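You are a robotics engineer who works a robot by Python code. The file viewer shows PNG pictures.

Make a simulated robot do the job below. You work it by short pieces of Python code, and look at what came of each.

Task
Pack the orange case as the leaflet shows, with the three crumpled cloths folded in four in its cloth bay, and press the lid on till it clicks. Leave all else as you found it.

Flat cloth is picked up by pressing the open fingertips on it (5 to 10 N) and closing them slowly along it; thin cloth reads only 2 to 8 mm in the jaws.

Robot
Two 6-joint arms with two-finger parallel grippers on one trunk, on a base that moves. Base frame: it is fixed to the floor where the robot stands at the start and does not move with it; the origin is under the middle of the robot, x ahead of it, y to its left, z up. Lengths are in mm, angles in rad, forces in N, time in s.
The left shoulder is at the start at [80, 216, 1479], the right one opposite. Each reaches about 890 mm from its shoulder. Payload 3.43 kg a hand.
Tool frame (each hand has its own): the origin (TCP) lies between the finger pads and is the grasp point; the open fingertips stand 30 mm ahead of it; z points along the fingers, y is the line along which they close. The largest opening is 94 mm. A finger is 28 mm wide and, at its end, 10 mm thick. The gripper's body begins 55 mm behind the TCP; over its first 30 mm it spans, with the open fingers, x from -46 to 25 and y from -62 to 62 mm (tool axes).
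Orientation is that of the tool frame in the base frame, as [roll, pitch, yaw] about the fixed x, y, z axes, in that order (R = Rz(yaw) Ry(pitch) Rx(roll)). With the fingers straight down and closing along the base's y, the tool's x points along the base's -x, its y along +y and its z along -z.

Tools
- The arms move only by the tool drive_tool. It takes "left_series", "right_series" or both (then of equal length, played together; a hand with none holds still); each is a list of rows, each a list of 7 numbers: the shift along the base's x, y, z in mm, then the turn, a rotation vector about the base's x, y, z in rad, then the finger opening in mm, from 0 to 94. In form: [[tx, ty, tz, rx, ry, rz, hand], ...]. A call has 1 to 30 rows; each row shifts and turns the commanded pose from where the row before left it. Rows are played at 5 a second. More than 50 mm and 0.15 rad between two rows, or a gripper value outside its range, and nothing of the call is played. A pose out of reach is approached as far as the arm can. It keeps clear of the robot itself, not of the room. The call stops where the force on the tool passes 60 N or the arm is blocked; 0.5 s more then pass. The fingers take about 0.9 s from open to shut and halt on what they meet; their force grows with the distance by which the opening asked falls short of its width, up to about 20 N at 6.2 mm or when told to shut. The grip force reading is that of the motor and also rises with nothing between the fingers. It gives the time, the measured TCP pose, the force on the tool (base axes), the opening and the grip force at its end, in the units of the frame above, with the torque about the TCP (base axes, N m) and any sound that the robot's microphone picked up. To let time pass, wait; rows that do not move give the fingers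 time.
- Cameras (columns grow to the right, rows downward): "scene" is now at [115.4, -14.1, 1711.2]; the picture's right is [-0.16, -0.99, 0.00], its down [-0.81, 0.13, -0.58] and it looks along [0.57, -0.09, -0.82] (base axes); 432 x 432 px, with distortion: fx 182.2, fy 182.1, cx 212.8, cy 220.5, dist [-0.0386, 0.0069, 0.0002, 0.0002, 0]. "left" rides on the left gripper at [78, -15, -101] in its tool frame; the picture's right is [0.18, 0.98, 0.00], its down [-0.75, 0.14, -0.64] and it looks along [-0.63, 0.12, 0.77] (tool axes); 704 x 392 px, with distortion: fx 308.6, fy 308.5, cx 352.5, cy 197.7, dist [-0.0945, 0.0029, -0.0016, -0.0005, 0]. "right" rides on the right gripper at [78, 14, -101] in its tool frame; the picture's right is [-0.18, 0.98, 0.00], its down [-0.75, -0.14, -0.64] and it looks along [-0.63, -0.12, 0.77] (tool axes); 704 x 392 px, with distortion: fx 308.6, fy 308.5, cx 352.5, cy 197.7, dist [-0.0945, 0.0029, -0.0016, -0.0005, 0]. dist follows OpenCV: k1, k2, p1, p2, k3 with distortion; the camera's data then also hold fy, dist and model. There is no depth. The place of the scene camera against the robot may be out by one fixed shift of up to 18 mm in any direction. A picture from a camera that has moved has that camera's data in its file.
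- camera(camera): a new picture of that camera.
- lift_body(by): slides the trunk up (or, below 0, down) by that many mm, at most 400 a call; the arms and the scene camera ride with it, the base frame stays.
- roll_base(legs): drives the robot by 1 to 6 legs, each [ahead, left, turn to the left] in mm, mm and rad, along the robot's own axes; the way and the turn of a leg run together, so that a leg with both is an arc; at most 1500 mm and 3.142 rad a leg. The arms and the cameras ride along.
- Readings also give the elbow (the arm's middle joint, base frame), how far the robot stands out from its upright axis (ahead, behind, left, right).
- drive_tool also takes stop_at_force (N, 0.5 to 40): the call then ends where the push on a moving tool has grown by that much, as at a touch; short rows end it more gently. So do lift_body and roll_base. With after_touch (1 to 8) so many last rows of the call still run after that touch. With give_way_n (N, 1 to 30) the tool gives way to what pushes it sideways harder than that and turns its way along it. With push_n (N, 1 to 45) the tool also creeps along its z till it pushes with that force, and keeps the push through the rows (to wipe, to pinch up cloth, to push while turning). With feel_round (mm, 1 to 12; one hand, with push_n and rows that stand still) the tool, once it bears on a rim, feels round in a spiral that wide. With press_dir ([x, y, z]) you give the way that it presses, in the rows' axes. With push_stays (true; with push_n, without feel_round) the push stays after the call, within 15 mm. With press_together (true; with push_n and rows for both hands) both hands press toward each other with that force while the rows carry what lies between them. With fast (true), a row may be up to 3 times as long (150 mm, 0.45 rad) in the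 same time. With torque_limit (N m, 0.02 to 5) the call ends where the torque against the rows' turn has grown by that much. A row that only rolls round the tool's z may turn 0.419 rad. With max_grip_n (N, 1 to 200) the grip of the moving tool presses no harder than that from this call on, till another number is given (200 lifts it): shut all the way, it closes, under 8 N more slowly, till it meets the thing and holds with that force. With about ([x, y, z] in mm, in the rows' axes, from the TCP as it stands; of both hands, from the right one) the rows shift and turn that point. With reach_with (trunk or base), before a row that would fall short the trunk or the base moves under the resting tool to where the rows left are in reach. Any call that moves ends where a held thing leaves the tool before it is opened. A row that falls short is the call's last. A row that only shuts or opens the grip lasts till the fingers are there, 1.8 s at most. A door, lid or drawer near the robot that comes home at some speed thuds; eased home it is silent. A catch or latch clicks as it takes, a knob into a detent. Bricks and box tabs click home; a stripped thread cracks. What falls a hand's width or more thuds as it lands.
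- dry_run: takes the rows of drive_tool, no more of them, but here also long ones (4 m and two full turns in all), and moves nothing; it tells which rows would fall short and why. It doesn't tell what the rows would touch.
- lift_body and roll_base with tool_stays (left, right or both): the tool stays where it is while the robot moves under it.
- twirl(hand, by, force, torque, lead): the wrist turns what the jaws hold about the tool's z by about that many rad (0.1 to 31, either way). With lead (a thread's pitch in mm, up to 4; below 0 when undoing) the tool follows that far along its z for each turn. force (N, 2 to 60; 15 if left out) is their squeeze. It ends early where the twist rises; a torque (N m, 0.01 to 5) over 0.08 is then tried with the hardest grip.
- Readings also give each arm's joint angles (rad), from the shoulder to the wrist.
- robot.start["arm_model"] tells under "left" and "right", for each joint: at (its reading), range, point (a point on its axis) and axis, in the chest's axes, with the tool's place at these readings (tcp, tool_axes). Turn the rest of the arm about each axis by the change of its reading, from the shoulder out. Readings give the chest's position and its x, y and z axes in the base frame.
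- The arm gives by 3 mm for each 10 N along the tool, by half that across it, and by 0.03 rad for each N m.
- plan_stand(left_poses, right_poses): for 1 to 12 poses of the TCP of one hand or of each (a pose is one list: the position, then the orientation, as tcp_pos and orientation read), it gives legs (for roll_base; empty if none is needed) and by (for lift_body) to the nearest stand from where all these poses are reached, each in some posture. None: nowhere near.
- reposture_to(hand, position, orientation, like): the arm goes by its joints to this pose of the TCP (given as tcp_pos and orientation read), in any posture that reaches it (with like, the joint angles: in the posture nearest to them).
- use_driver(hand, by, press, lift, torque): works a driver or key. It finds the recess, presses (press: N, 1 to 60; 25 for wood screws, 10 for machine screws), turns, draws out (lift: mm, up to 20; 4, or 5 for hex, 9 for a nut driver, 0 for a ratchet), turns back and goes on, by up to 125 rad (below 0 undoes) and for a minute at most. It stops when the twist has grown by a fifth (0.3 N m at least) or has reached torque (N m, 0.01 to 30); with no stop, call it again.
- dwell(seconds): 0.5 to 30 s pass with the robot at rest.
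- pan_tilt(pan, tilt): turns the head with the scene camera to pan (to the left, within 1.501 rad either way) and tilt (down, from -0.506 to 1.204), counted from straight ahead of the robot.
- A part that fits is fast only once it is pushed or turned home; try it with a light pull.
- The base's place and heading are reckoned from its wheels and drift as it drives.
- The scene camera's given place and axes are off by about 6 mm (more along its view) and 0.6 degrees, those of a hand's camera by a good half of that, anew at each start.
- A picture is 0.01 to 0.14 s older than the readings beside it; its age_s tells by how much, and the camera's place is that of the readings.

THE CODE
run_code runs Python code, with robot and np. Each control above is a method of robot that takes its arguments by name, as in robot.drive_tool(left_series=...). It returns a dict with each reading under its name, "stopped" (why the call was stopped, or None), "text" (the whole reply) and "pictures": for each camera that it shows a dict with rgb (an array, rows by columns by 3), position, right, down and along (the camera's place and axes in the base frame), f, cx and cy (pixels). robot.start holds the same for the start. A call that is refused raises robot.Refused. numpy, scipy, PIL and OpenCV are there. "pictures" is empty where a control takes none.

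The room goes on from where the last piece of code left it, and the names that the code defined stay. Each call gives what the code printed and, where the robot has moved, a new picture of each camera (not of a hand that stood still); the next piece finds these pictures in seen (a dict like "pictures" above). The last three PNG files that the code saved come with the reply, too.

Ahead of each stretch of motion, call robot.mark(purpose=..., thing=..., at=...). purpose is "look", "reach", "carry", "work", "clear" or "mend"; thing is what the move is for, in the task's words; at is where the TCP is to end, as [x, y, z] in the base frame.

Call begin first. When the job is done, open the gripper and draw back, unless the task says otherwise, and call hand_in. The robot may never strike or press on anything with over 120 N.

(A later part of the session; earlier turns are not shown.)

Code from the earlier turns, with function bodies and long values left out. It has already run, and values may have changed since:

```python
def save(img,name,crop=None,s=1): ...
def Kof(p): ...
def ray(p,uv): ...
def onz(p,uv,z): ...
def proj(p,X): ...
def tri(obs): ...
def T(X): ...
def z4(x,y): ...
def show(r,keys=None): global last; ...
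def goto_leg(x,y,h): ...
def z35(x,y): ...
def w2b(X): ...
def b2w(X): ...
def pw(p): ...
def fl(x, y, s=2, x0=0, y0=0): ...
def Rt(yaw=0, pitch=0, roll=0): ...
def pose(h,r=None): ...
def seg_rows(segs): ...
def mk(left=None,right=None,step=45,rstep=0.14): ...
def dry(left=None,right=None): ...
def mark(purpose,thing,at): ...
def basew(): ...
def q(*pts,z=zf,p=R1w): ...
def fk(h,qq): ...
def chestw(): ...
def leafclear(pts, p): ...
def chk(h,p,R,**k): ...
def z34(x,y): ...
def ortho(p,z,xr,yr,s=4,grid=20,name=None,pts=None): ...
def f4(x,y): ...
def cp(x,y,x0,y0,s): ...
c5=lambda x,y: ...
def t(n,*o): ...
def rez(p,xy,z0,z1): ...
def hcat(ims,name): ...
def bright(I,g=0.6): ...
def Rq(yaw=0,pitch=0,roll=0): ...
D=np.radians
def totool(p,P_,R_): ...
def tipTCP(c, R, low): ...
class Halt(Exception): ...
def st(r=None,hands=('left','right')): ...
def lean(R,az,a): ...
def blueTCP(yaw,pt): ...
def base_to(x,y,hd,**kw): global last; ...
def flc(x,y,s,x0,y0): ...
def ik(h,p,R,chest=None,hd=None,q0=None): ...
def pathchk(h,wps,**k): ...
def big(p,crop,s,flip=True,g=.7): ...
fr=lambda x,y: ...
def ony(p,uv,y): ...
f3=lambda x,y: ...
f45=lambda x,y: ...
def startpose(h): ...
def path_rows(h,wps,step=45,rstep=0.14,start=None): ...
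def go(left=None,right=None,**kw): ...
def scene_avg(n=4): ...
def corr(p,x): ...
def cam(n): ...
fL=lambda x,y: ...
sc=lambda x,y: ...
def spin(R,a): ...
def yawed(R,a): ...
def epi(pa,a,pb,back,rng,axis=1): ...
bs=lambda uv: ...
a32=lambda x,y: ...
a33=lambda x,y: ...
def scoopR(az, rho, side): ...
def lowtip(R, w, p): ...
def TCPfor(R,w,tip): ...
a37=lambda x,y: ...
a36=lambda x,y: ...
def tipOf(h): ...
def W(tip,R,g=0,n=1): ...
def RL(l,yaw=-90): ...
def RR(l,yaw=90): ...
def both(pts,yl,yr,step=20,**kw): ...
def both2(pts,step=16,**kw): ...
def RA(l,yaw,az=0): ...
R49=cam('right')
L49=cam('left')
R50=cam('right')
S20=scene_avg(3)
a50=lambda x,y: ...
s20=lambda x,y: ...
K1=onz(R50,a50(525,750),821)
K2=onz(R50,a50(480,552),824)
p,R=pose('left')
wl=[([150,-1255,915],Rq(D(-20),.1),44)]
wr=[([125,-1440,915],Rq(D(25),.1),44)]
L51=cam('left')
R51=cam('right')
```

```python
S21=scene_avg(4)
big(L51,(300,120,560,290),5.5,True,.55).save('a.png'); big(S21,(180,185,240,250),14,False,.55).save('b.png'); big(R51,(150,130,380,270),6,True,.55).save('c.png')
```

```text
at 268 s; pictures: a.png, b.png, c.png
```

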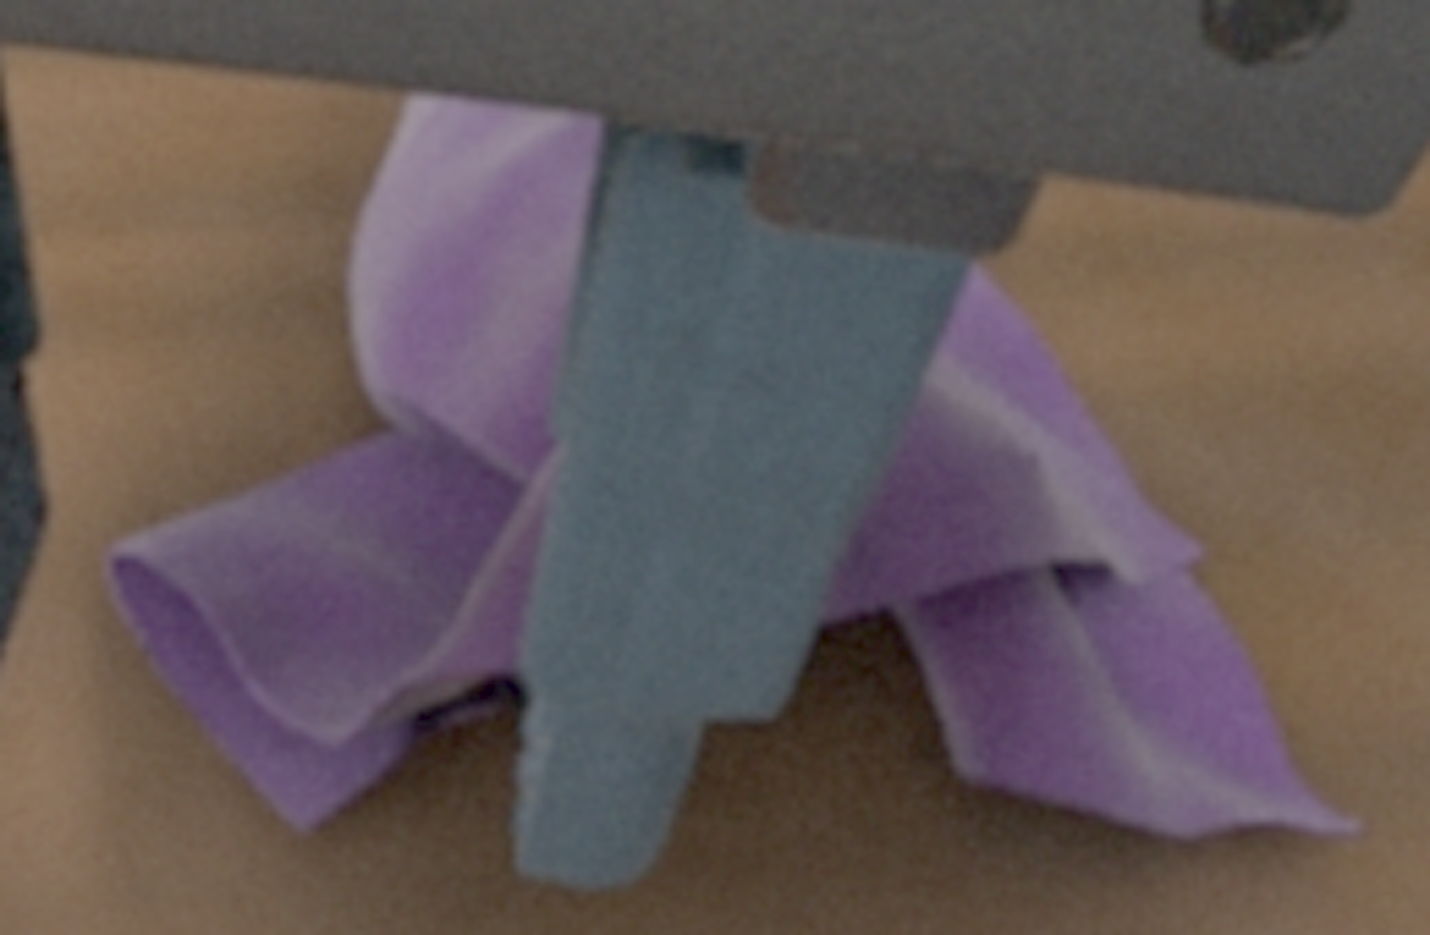

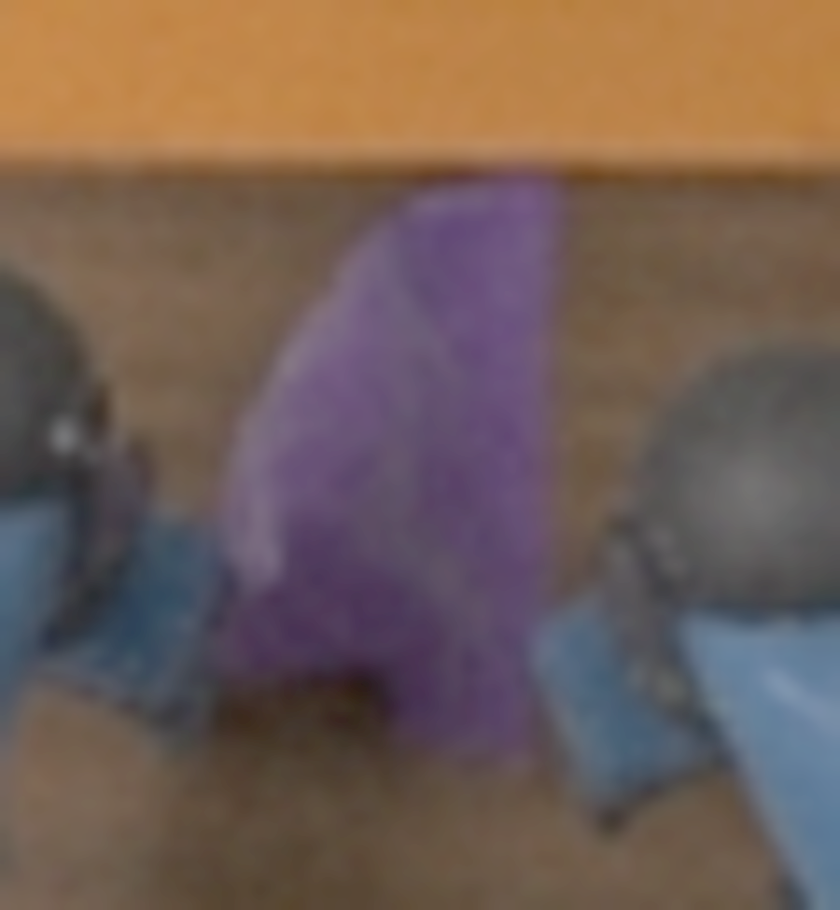

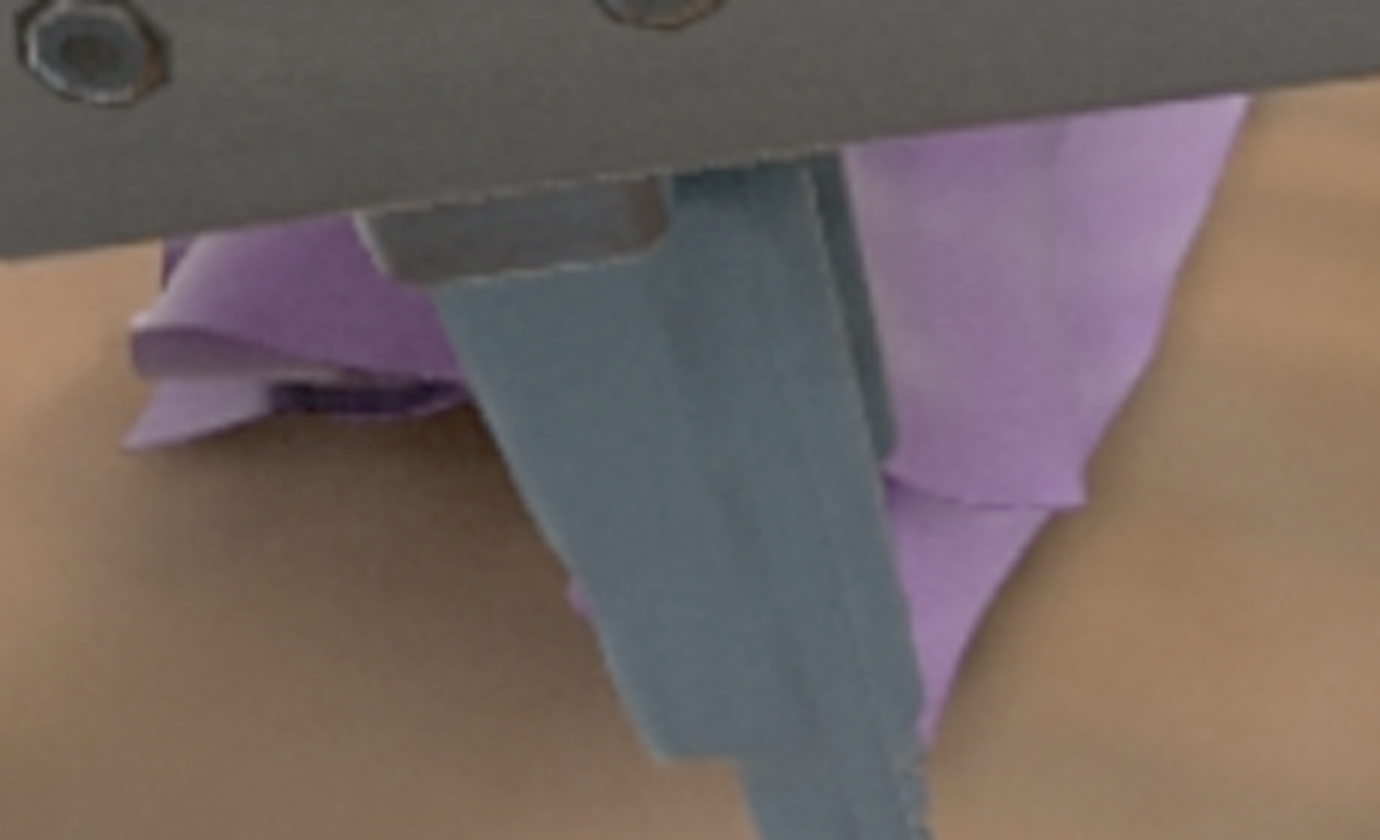

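```python
a51=lambda x,y:fl(x,y,5.5,300,120); b51=lambda x,y:fl(x,y,6,150,130)
t('T',(L51,a51(1203,552)),(R51,b51(1086,504)))
t('K1',(L51,a51(1362,828)),(R50,a50(525,750)))
t('left pleat',(L51,a51(305,833)),(R51,b51(120,450)))
t('hem bend',(L51,a51(960,772)),(R51,b51(570,598)))
t('hem bend2',(L51,a51(960,772)),(R50,a50(492,640)))
```

```text
T [  195.3 -1402.9   825.9] [1.5 1.5]
K1 [  150.6 -1401.2   824. ] [0.1 0.1]
left pleat [  172.4 -1264.4   824. ] [1.2 1.2]
hem bend [  162.1 -1346.    830.2] [2.5 2.5]
hem bend2 [  161.3 -1346.7   829.6] [3.7 3.7]
at 268 s; pictures: none, as the robot has not moved
```

```python
def curve3d(pa,ptsA,pb,curveB,zs=np.arange(818,900,.5)):
    cb=np.array(curveB,float); cb=np.concatenate([np.linspace(cb[i],cb[i+1],30) for i in range(len(cb)-1)])
    for a in ptsA:
        X=np.array([onz(pa,a,z) for z in zs]); uv=proj(pb,X); d=np.linalg.norm(uv[:,None]-cb[None],axis=2).min(1); i=d.argmin(); print(X[i],'%.1f'%d[i])
curve3d(L51,[a51(*a) for a in [(1203,552),(1135,583),(1100,566),(1050,565),(980,585),(890,607),(825,625),(520,675),(415,695)]],R50,[a50(*a) for a in [(700,692),(665,685),(620,635),(565,572),(520,545),(473,500)]])
print('lower layer'); curve3d(L51,[a51(*a) for a in [(1362,828),(1270,822),(1185,838),(1080,808),(960,772)]],R50,[a50(*a) for a in [(525,750),(515,705),(497,685),(492,640),(530,600),(560,575)]])
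```

```text
[  169.4 -1369.8   863.5] 0.1
[  192.5 -1389.2   827. ] 0.1
[  175.7 -1362.8   855. ] 0.1
[  181.  -1360.8   849.5] 0.4
[  181.6 -1352.3   846.5] 0.0
[  188.1 -1345.9   835.5] 0.1
[  192.7 -1340.7   827. ] 0.0
[  197.5 -1299.5   818. ] 0.1
[  196.4 -1284.2   818. ] 1.2
lower layer
[  150.7 -1401.2   824. ] 0.2
[  153.2 -1387.7   825.5] 0.2
[  151.9 -1373.1   828. ] 0.1
[  155.9 -1358.1   833. ] 0.1
[  164.3 -1346.2   831.5] 0.1
at 268 s; pictures: none, as the robot has not moved
```

```python
az=D(-15); Rs=scoopR(az,D(48),-1); e=np.array([np.cos(az),np.sin(az),0])
pre=TCPfor(Rs,30,np.array([195,-1380,848.])-35*e); print(pre)
wl=[(pre+[5,30,35],scoopR(D(10),D(30),-1),30),(pre,Rs,30,2)]
wr=[([130,-1530,925],Rq(D(60),.45),44),([135,-1545,915],Rq(D(80),.55),44)]
pathchk('left',wl); pathchk('right',wr)
mark('mend','the purple cloth, upper corner',pre+45*e)
r=go(left=wl,right=wr)
L52=cam('left'); R52=cam('right'); big(L52,(230,170,480,370),5,True,.6).save('a.png'); big(R52,(200,170,500,392),4.5,True,.6).save('b.png')
```

```text
[  149.4 -1367.8   879.2]
left [  154.4 -1337.8   914.2] maxerr 0.0 leaf 550 elbowz 1074 [-0.68, -0.13, 0.0, 1.87, -0.39, -1.39, -0.72]
left [  149.4 -1367.8   879.2] maxerr 0.0 leaf 588 elbowz 1075 [-0.72, -0.27, 0.0, 1.76, -0.49, -0.77, -0.88]
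right [  130. -1530.   925.] maxerr 0.0 leaf 743 elbowz 1075 [0.05, -0.23, 0.0, 2.01, 0.4, -1.57, -1.05]
right [  135. -1545.   915.] maxerr 0.0 leaf 821 elbowz 1075 [0.19, -0.13, 0.0, 1.87, 0.56, -1.72, -1.5]
  left [  150.  -1368.    879.5] ypr [-104.9   -0.1   48.3] F [-1.8  1.1  0.3] w 30.4 gf 0.0
  right [  135.3 -1546.4   915.3] ypr [80.  31.5  0.3] F [-2.3 -0.4  0.7] w 44.0 gf 0.0
at 271 s; pictures: scene, right, left, a.png, b.png
```

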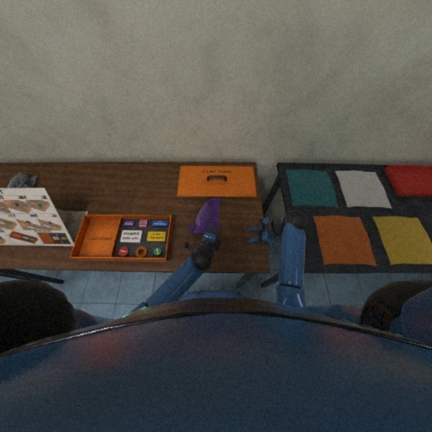

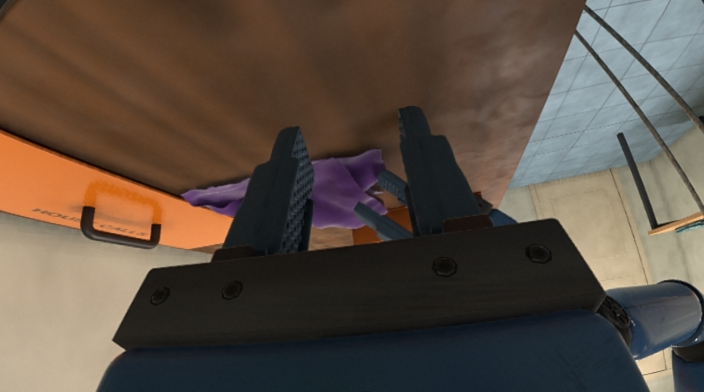

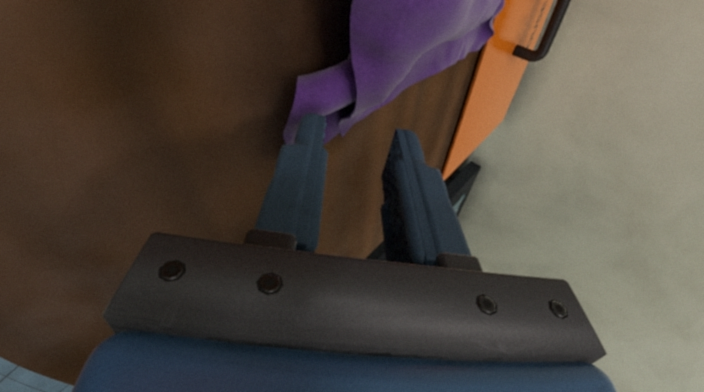

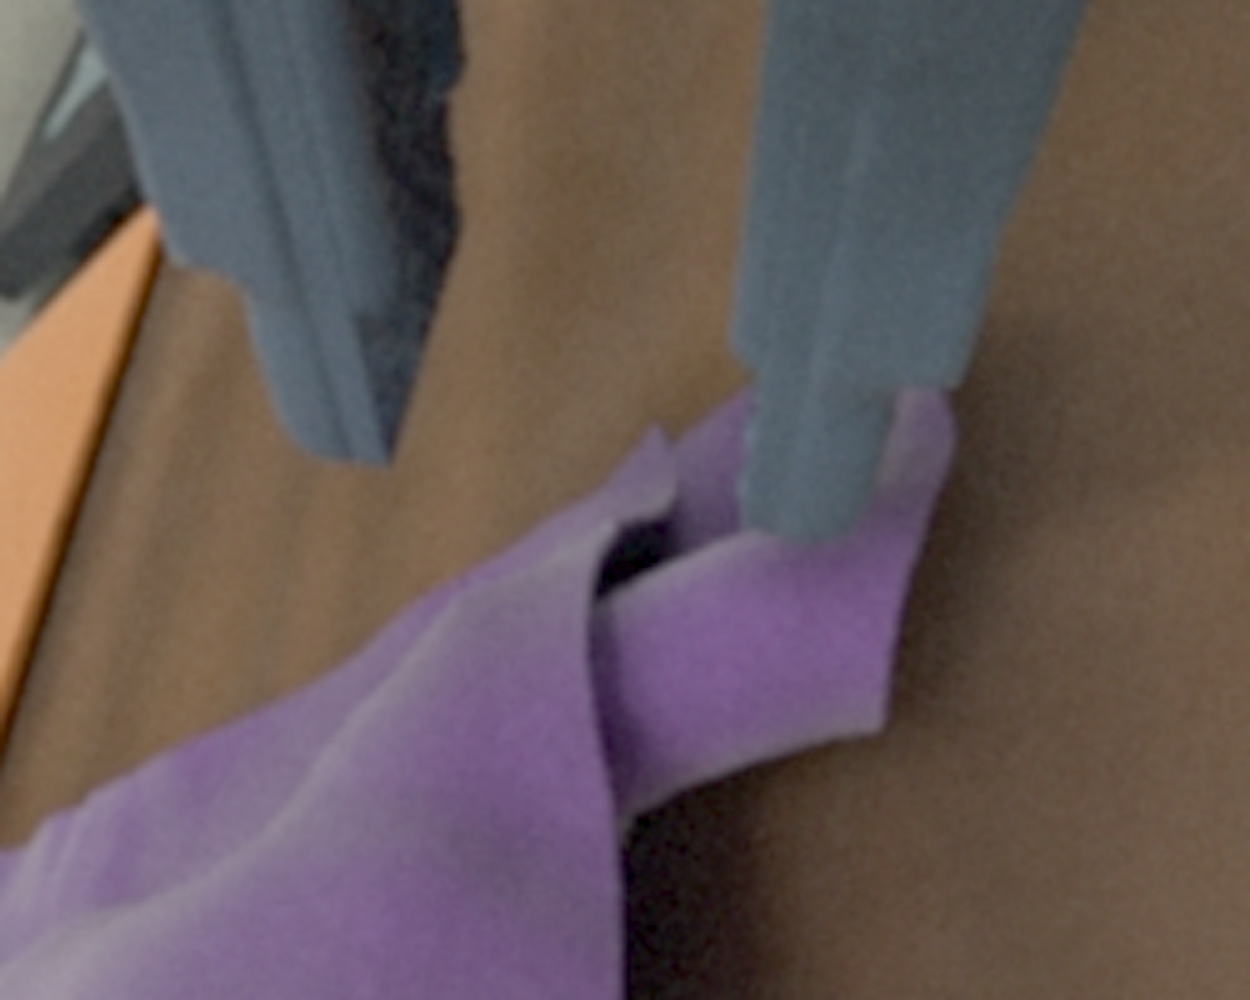

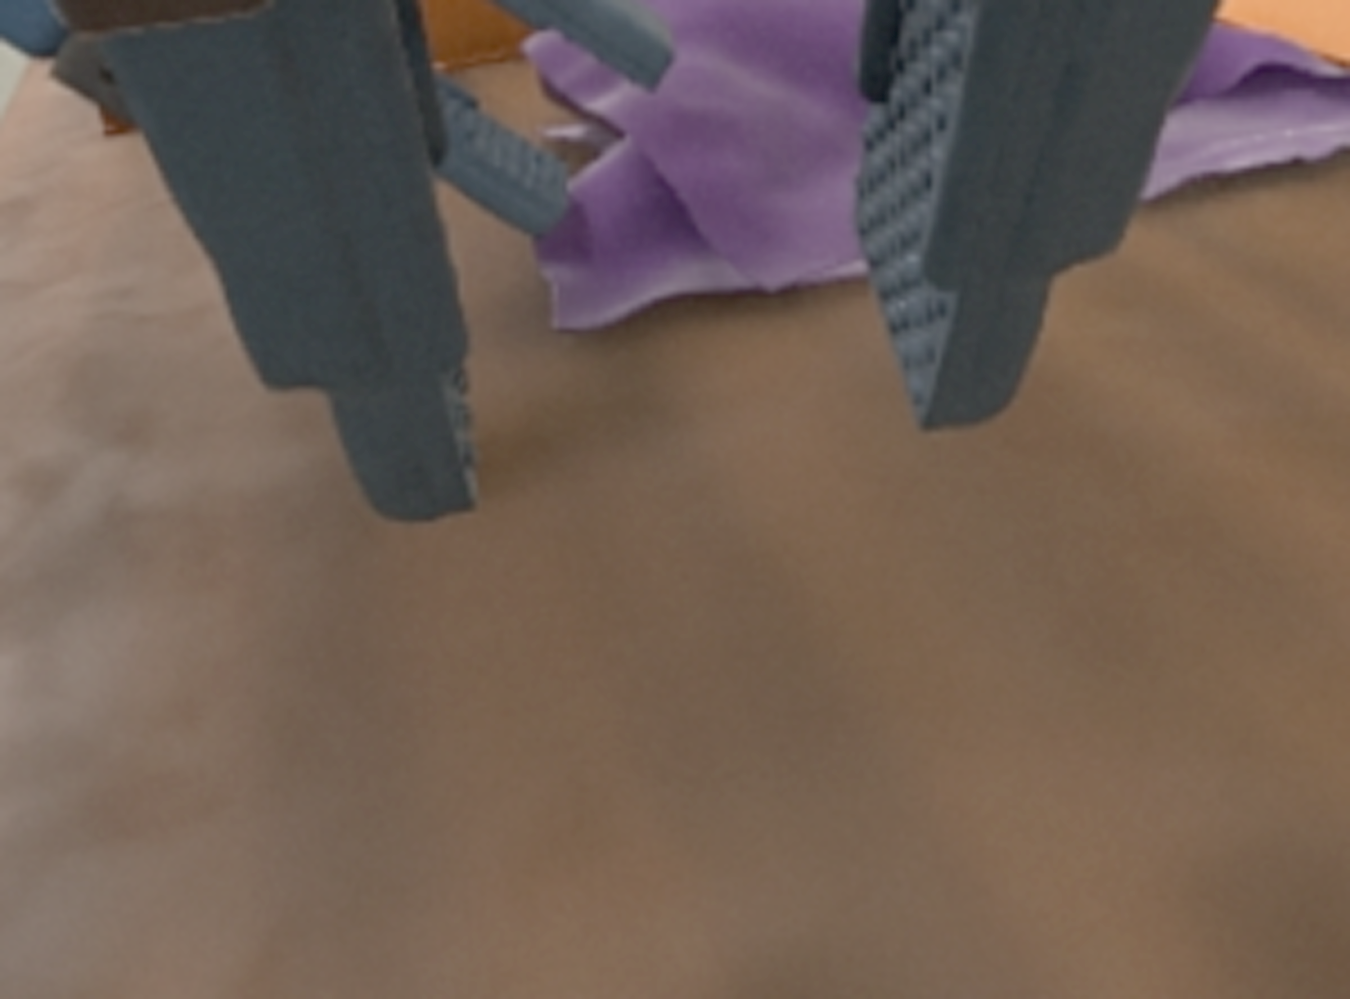

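```python
st()
```

```text
left [  150.  -1368.    879.5] ypr [-104.9   -0.1   48.3] F [-1.8  1.1  0.3] w 30.4 gf 0.0
  right [  135.3 -1546.4   915.3] ypr [80.  31.5  0.3] F [-2.3 -0.4  0.7] w 44.0 gf 0.0
at 271 s; pictures: none, as the robot has not moved
```

```python
S=scene_avg(4); L=cam('left'); R_=cam('right')
ortho(S,826,(0,520),(-1680,-1100),s=1.6,grid=50,name='o.png')
hcat([big(L,(0,0,704,392),2)],'l.png'); hcat([big(R_,(0,0,704,392),2)],'r.png')
```

```text
at 271 s; pictures: o.png, l.png, r.png
```

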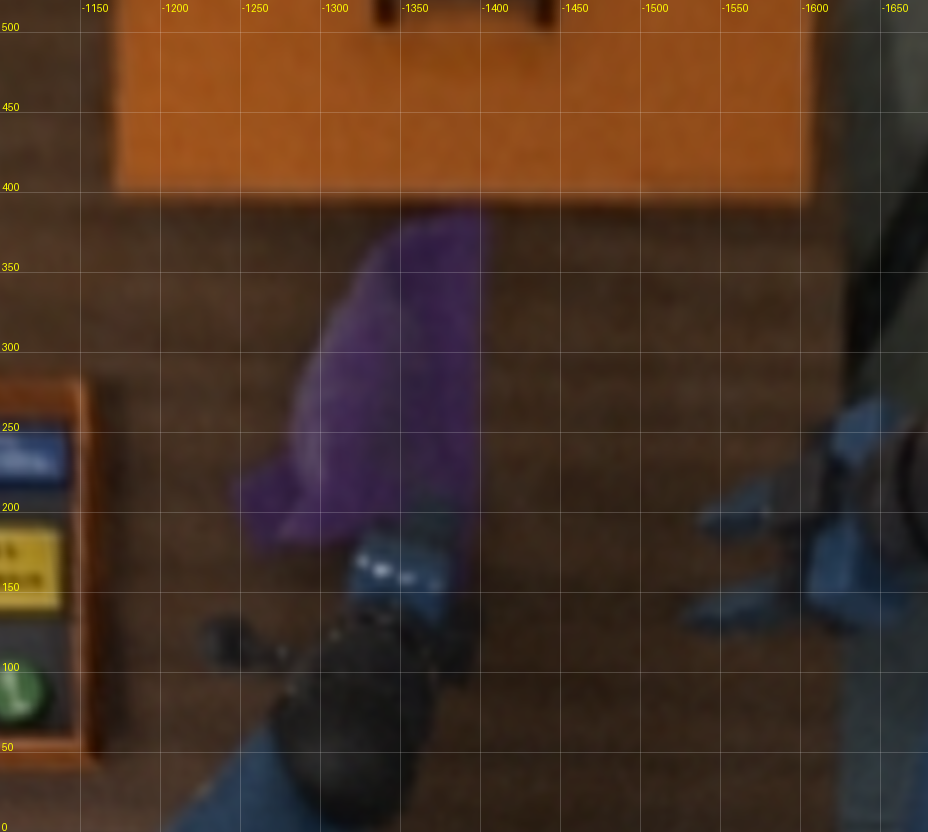

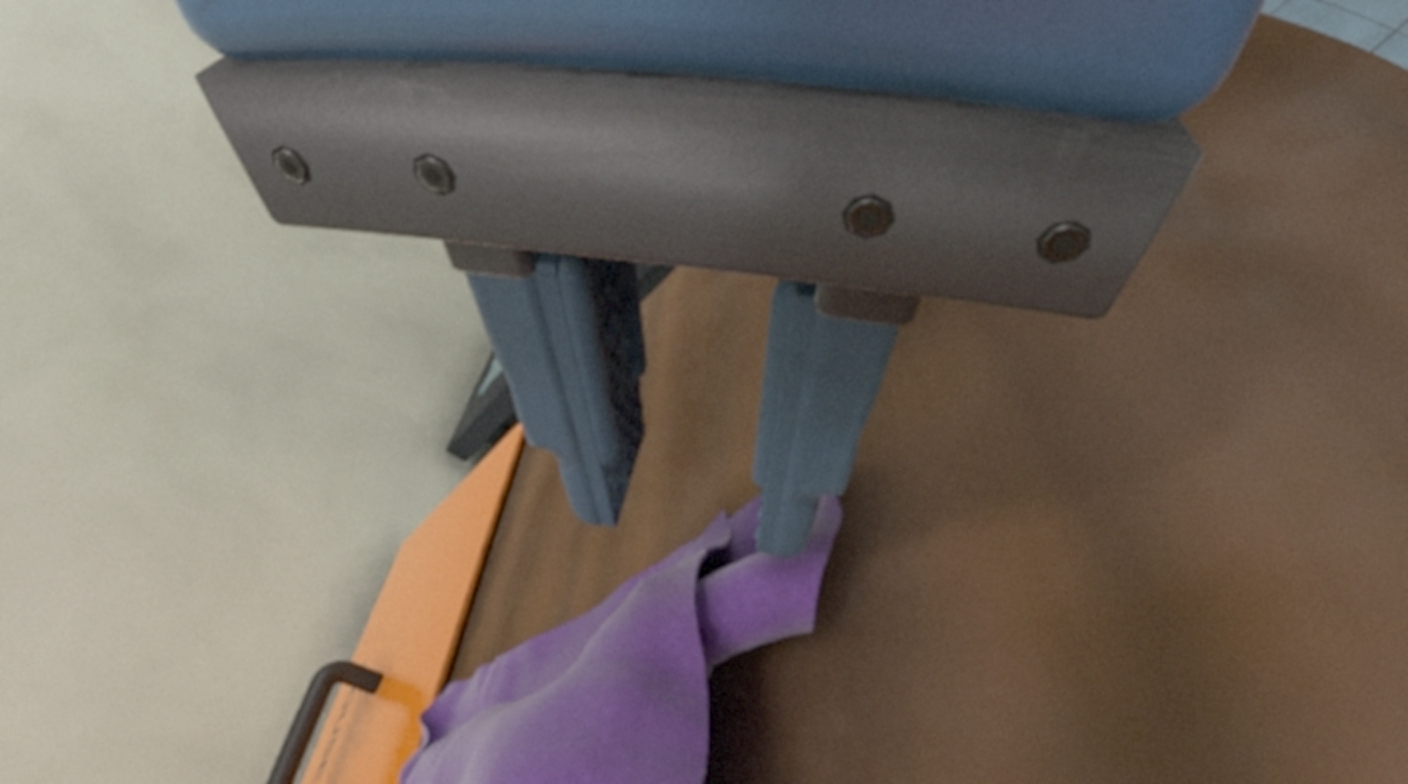

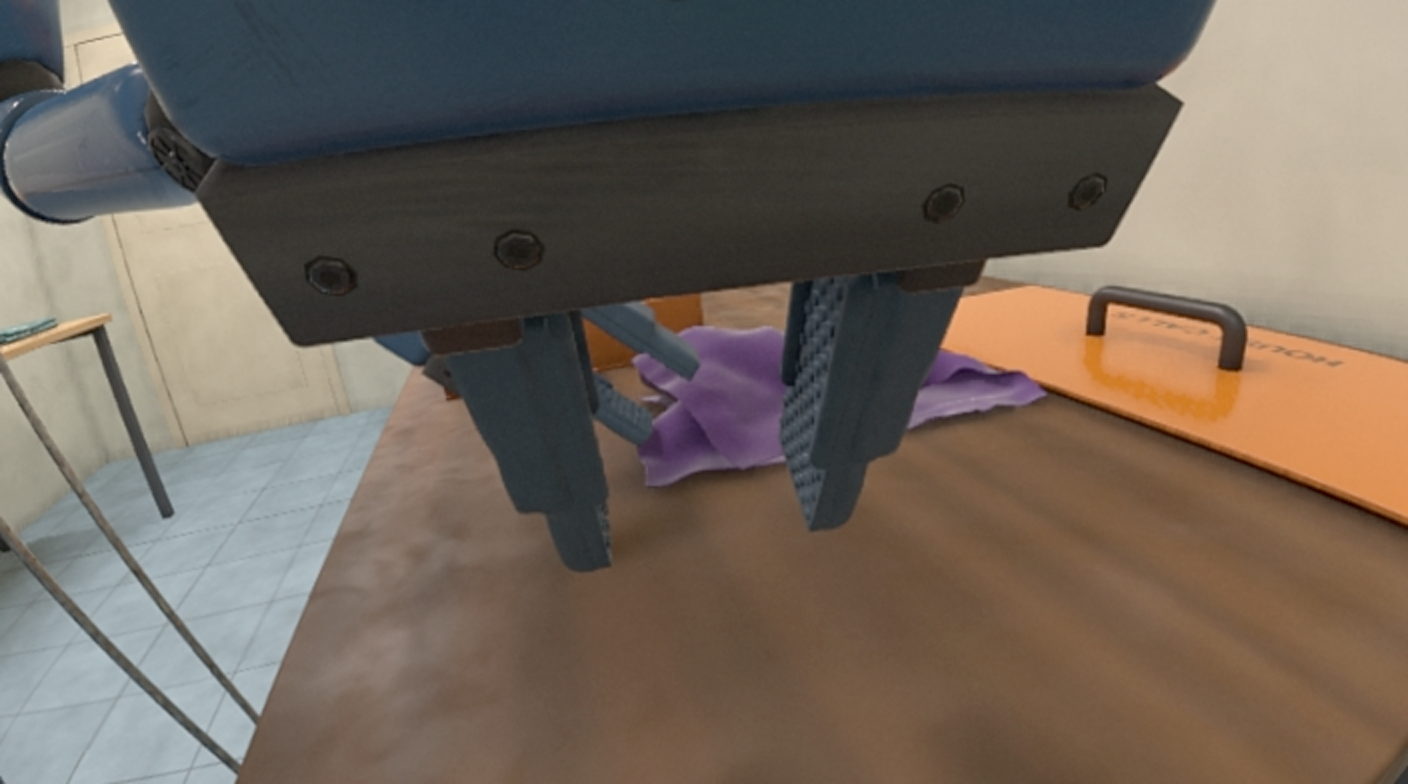

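```python
hcat([big(L,(290,210,450,392),6)],'l.png'); hcat([big(R_,(280,140,440,270),7)],'r.png')
```

```text
at 271 s; pictures: l.png, r.png
```

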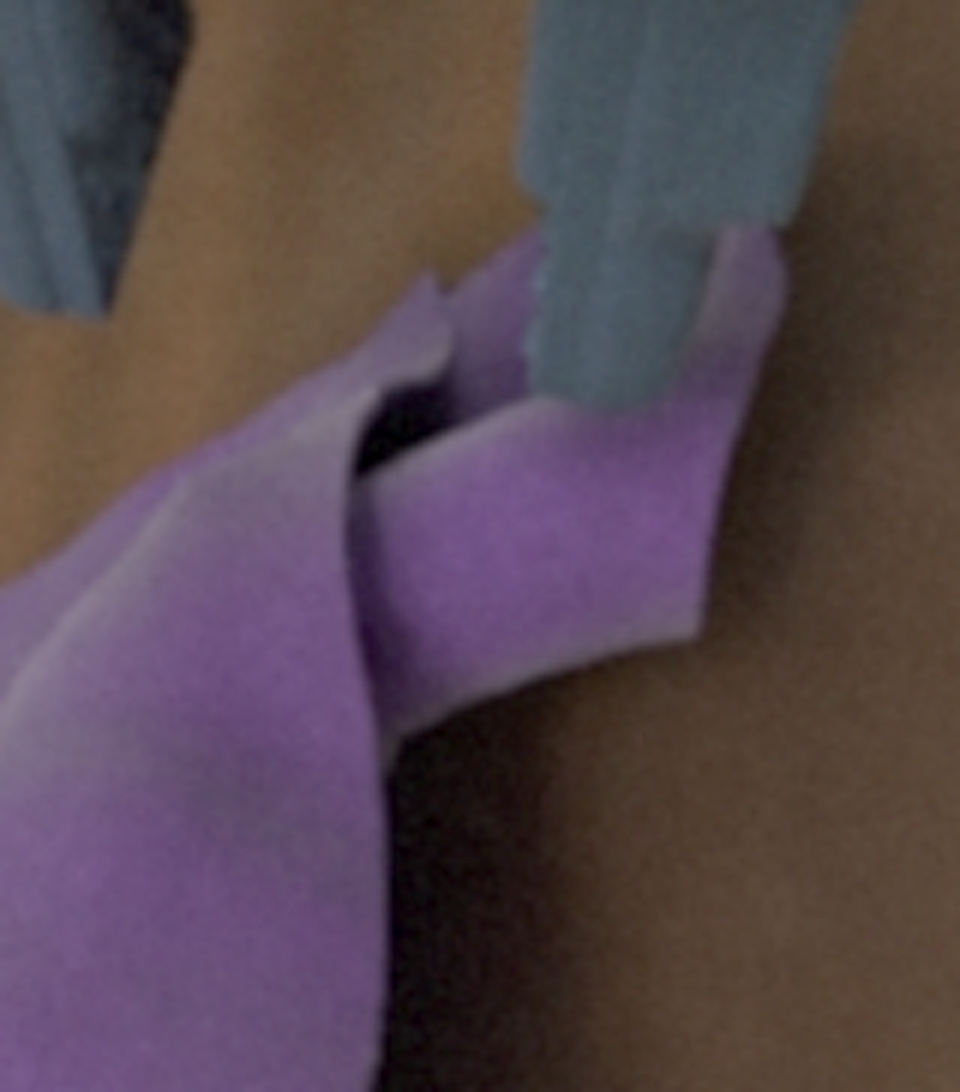

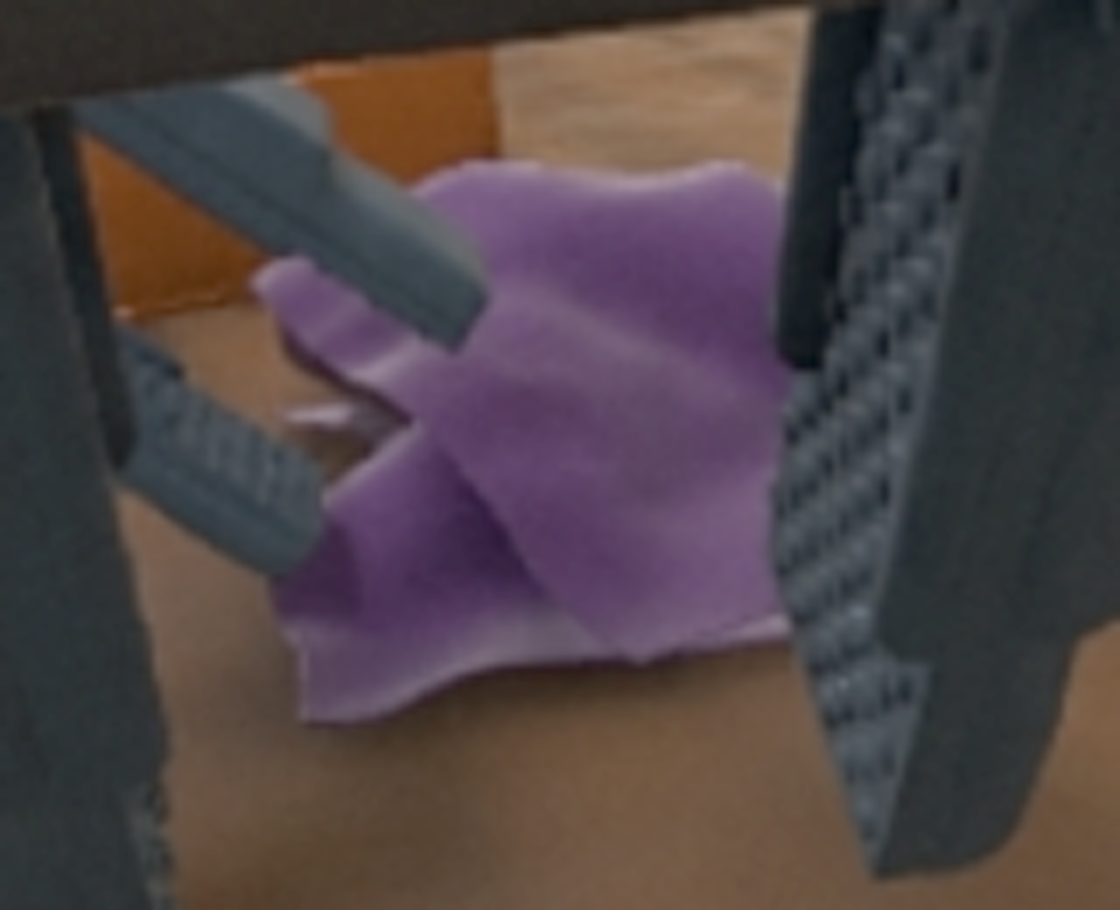

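```python
fL=lambda x,y: fl(x,y,6,290,210); fR=lambda x,y: fl(x,y,7,280,140)
t('T',(L,fL(430,272)),(R_,fR(640,662)))
t('cross',(L,fL(355,478)),(R_,fR(415,420)))
for q in [(450,350),(440,378),(385,392),(358,435)]:
    best=None
    for s in np.linspace(0,1,41):
        u=np.array([415,420])*(1-s)+np.array([640,662])*s
        P,err=tri([(L,fL(*q)),(R_,fR(*u))]) if False else (None,None)
        break
```

```text
T [  199.  -1402.6   823.2] [2.2 2.2]
cross [  182.4 -1356.7   848.8] [2.1 2.1]
at 271 s; pictures: none, as the robot has not moved
```

```python
mark('mend','purple cloth',TCPfor(Rs,30,[208,-1384,838]))
go(left=[(TCPfor(Rs,30,[168,-1378,837]),Rs,30),(TCPfor(Rs,30,[177,-1380,833]),Rs,30)],step=12)
L=cam('left'); R_=cam('right')
hcat([big(L,(290,210,450,392),5),big(R_,(280,140,440,270),7)],'l.png')
```

```text
left [  166.2 -1376.4   864.6] ypr [-104.8   -0.    47.8] F [-2.4  0.9  1.4] w 30.4 gf 0.0
at 272 s; pictures: scene, left, l.png
```

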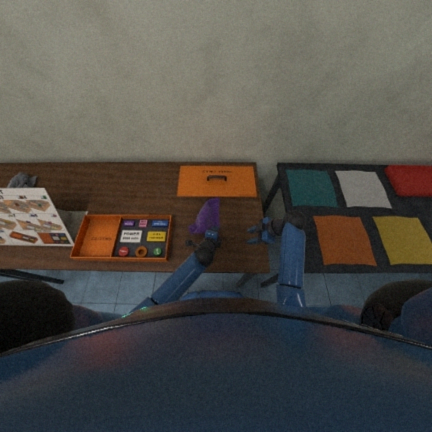

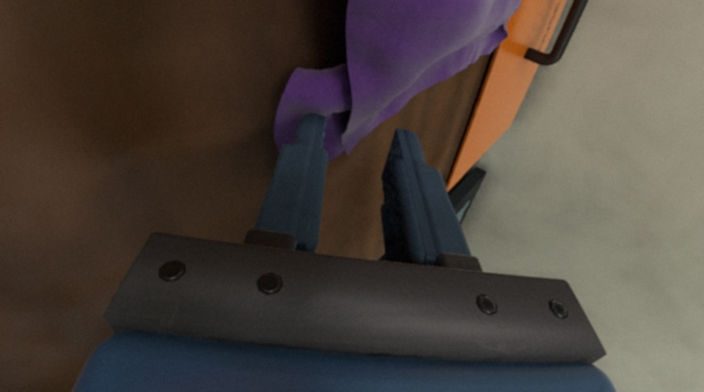

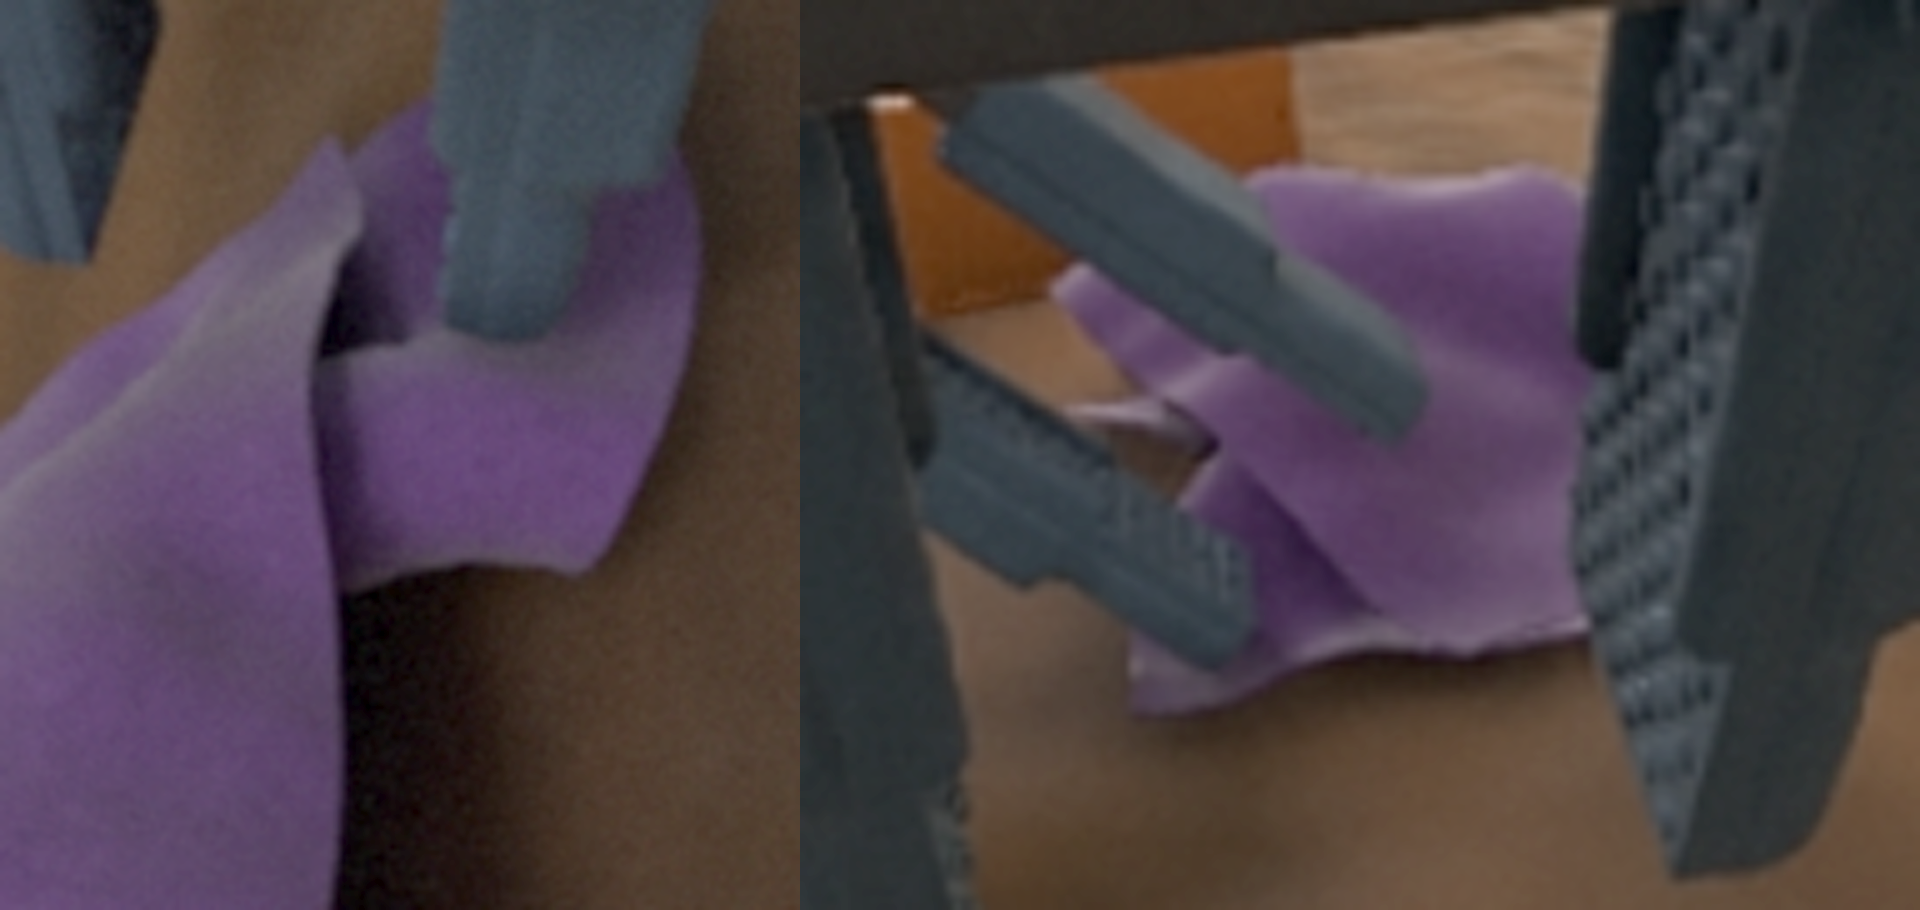

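```python
fL=lambda x,y: fl(x,y,5,290,210); fR=lambda x,y: fl(x-800,y,7,280,140)
t('T',(L,fL(330,138)),(R_,fR(1465,655)))
hem=[(1465,655),(1420,640),(1385,612),(1340,575),(1300,530),(1255,485),(1218,442),(1165,398)]
hp=np.vstack([np.linspace(a,b,15) for a,b in zip(hem[:-1],hem[1:])])
for q in [(352,185),(360,225),(340,262),(325,305),(314,360),(310,420)]:
    c=[tri([(L,fL(*q)),(R_,fR(*u))]) for u in hp]
    print(q,[ (np.round(X),round(e[0],1)) for X,e in c[::15]][:0], end=' ')
    # plane of hem assumed x=199-0.37*(y+1403)
    d=ray(L,fL(*q))[0]; o=L['position']; n=np.array([1,0.37,0]); k=(n@np.array([199,-1403,0])-n@o)/(n@d); print(np.round(o+k*d,1))
for u in hem:
    d=ray(R_,fR(*u))[0]; o=R_['position']; k=(n@np.array([199,-1403,0])-n@o)/(n@d); print(u,np.round(o+k*d,1))
p,Rr=pose('left'); lt=lowtip(Rr,30,p); print(lt, lt+14*Rr[:,0], lt-14*Rr[:,0])
for q in (lt+14*Rr[:,0], lt-14*Rr[:,0]):
    uv=proj(R_,q[None])[0]; print((703-uv[0]-280+.5)*7+800,(391-uv[1]-140+.5)*7); uv=proj(L,q[None])[0]; print('  L',(703-uv[0]-290+.5)*5,(391-uv[1]-210+.5)*5)
```

```text
T [  201.6 -1406.8   825.3] [2.6 2.6]
(352, 185) [] [  194.1 -1389.7   832.9]
(360, 225) [] [  190.9 -1381.    835.1]
(340, 262) [] [  186.9 -1370.4   841.8]
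(325, 305) [] [  183.4 -1360.8   847.1]
(314, 360) [] [  179.9 -1351.2   851.8]
(310, 420) [] [  176.8 -1342.9   855. ]
(1465, 655) [  200.1 -1405.9   823. ]
(1420, 640) [  196.8 -1397.    822.3]
(1385, 612) [  194.3 -1390.2   824.6]
(1340, 575) [  190.9 -1381.1   827.7]
(1300, 530) [  187.9 -1373.    832.7]
(1255, 485) [  184.4 -1363.5   837.5]
(1218, 442) [  181.4 -1355.5   842.6]
(1165, 398) [  176.9 -1343.2   847.1]
[  178.  -1379.5   833.3] [  181.5 -1365.9   833.3] [  174.4 -1393.    833.3]
1245.7875565754616 519.6941754847762
  L 448.5441566982442 314.8188379305992
1256.0797423443219 595.9423461690254
  L 483.3054121740861 66.59145932239099
at 272 s; pictures: none, as the robot has not moved
```

```python
go(left=[(TCPfor(Rs,30,[181,-1375,831.5]),Rs,30),(TCPfor(Rs,30,[193,-1377,832]),Rs,30)],step=6)
L=cam('left'); R_=cam('right')
hcat([big(L,(290,210,450,392),5),big(R_,(280,140,440,270),7)],'l.png')
```

```text
left [  180.4 -1374.2   862.7] ypr [-104.8    0.1   47.8] F [-1.9  1.8  0.2] w 30.4 gf 0.1
at 273 s; pictures: scene, left, l.png
```

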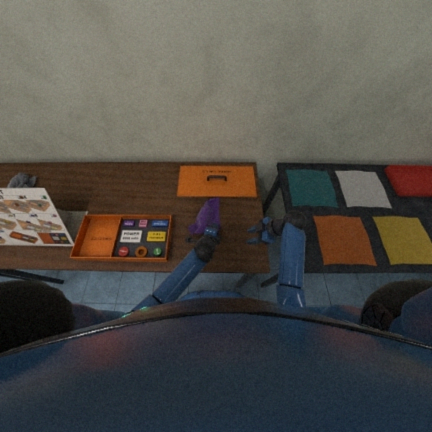

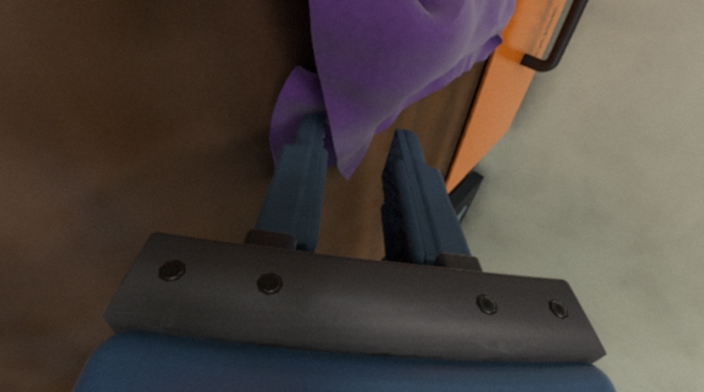

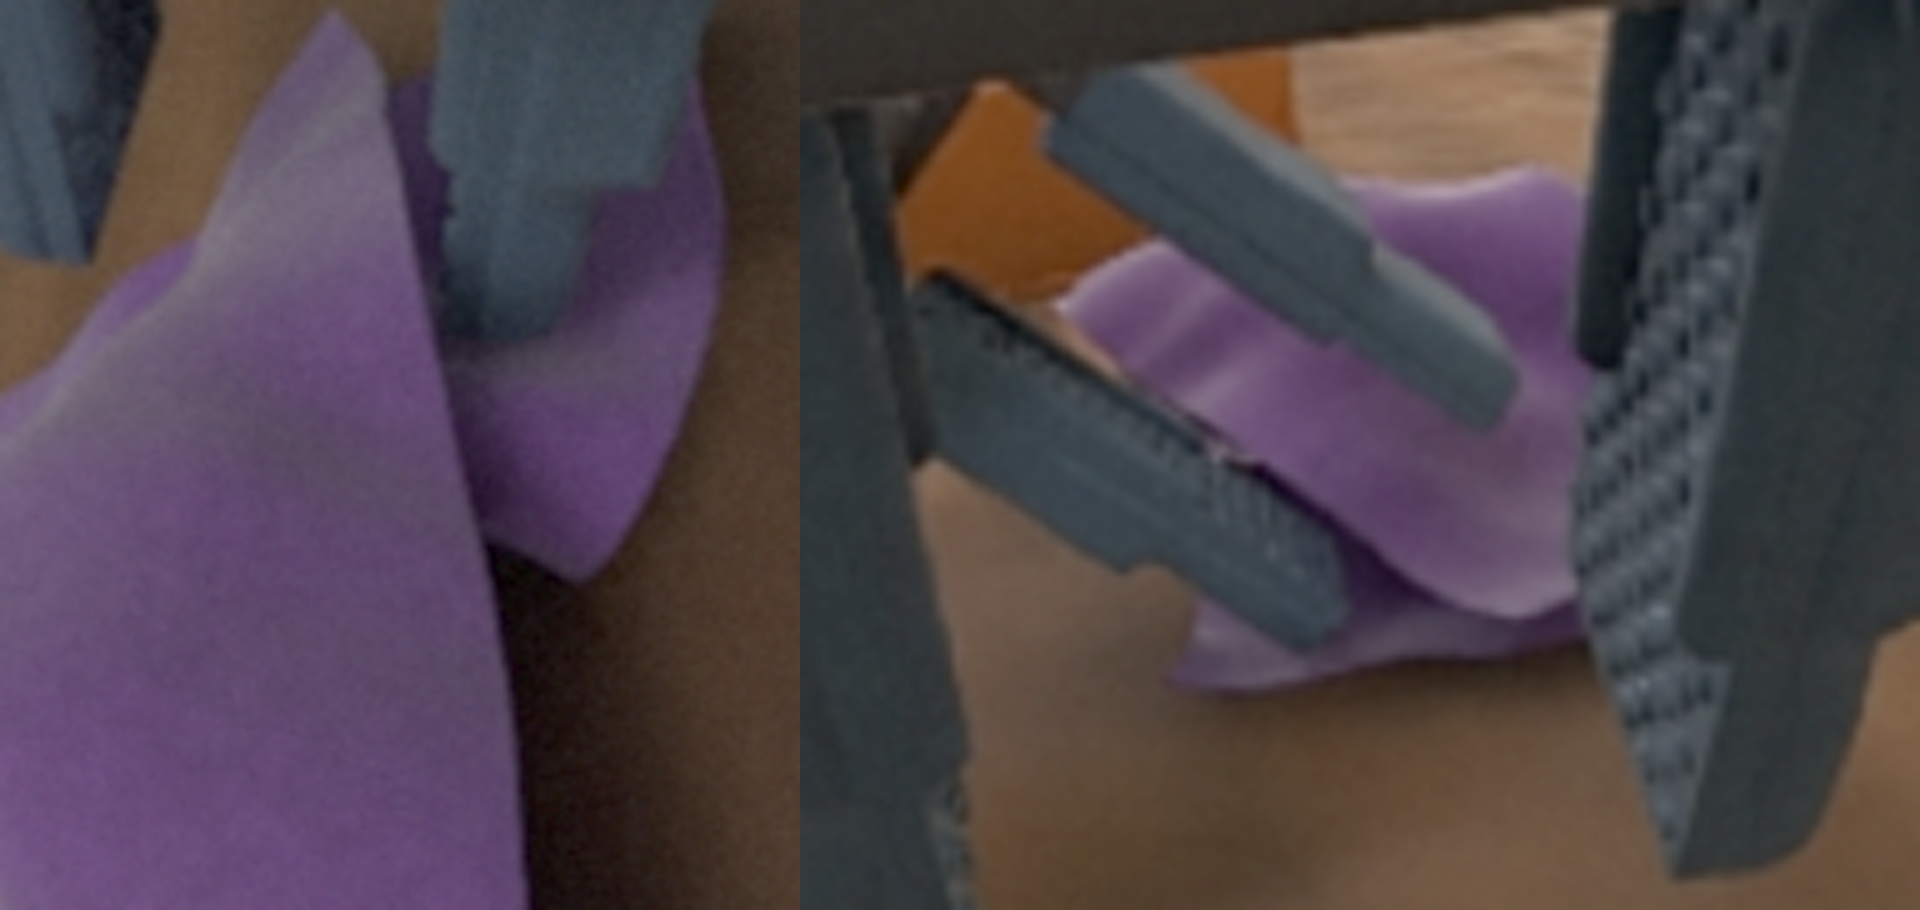

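```python
go(left=[(TCPfor(Rs,30,[203,-1381,832.5]),Rs,30),(TCPfor(Rs,30,[211,-1386,835]),Rs,30)],step=6)
L=cam('left'); R_=cam('right')
hcat([big(L,(290,190,450,372),5),big(R_,(280,140,440,270),7)],'l.png')
```

```text
left [  199.2 -1382.7   865.9] ypr [-105.3   -0.1   48.3] F [-2.1  1.9 -0.2] w 30.4 gf 0.0
at 274 s; pictures: scene, left, l.png
```

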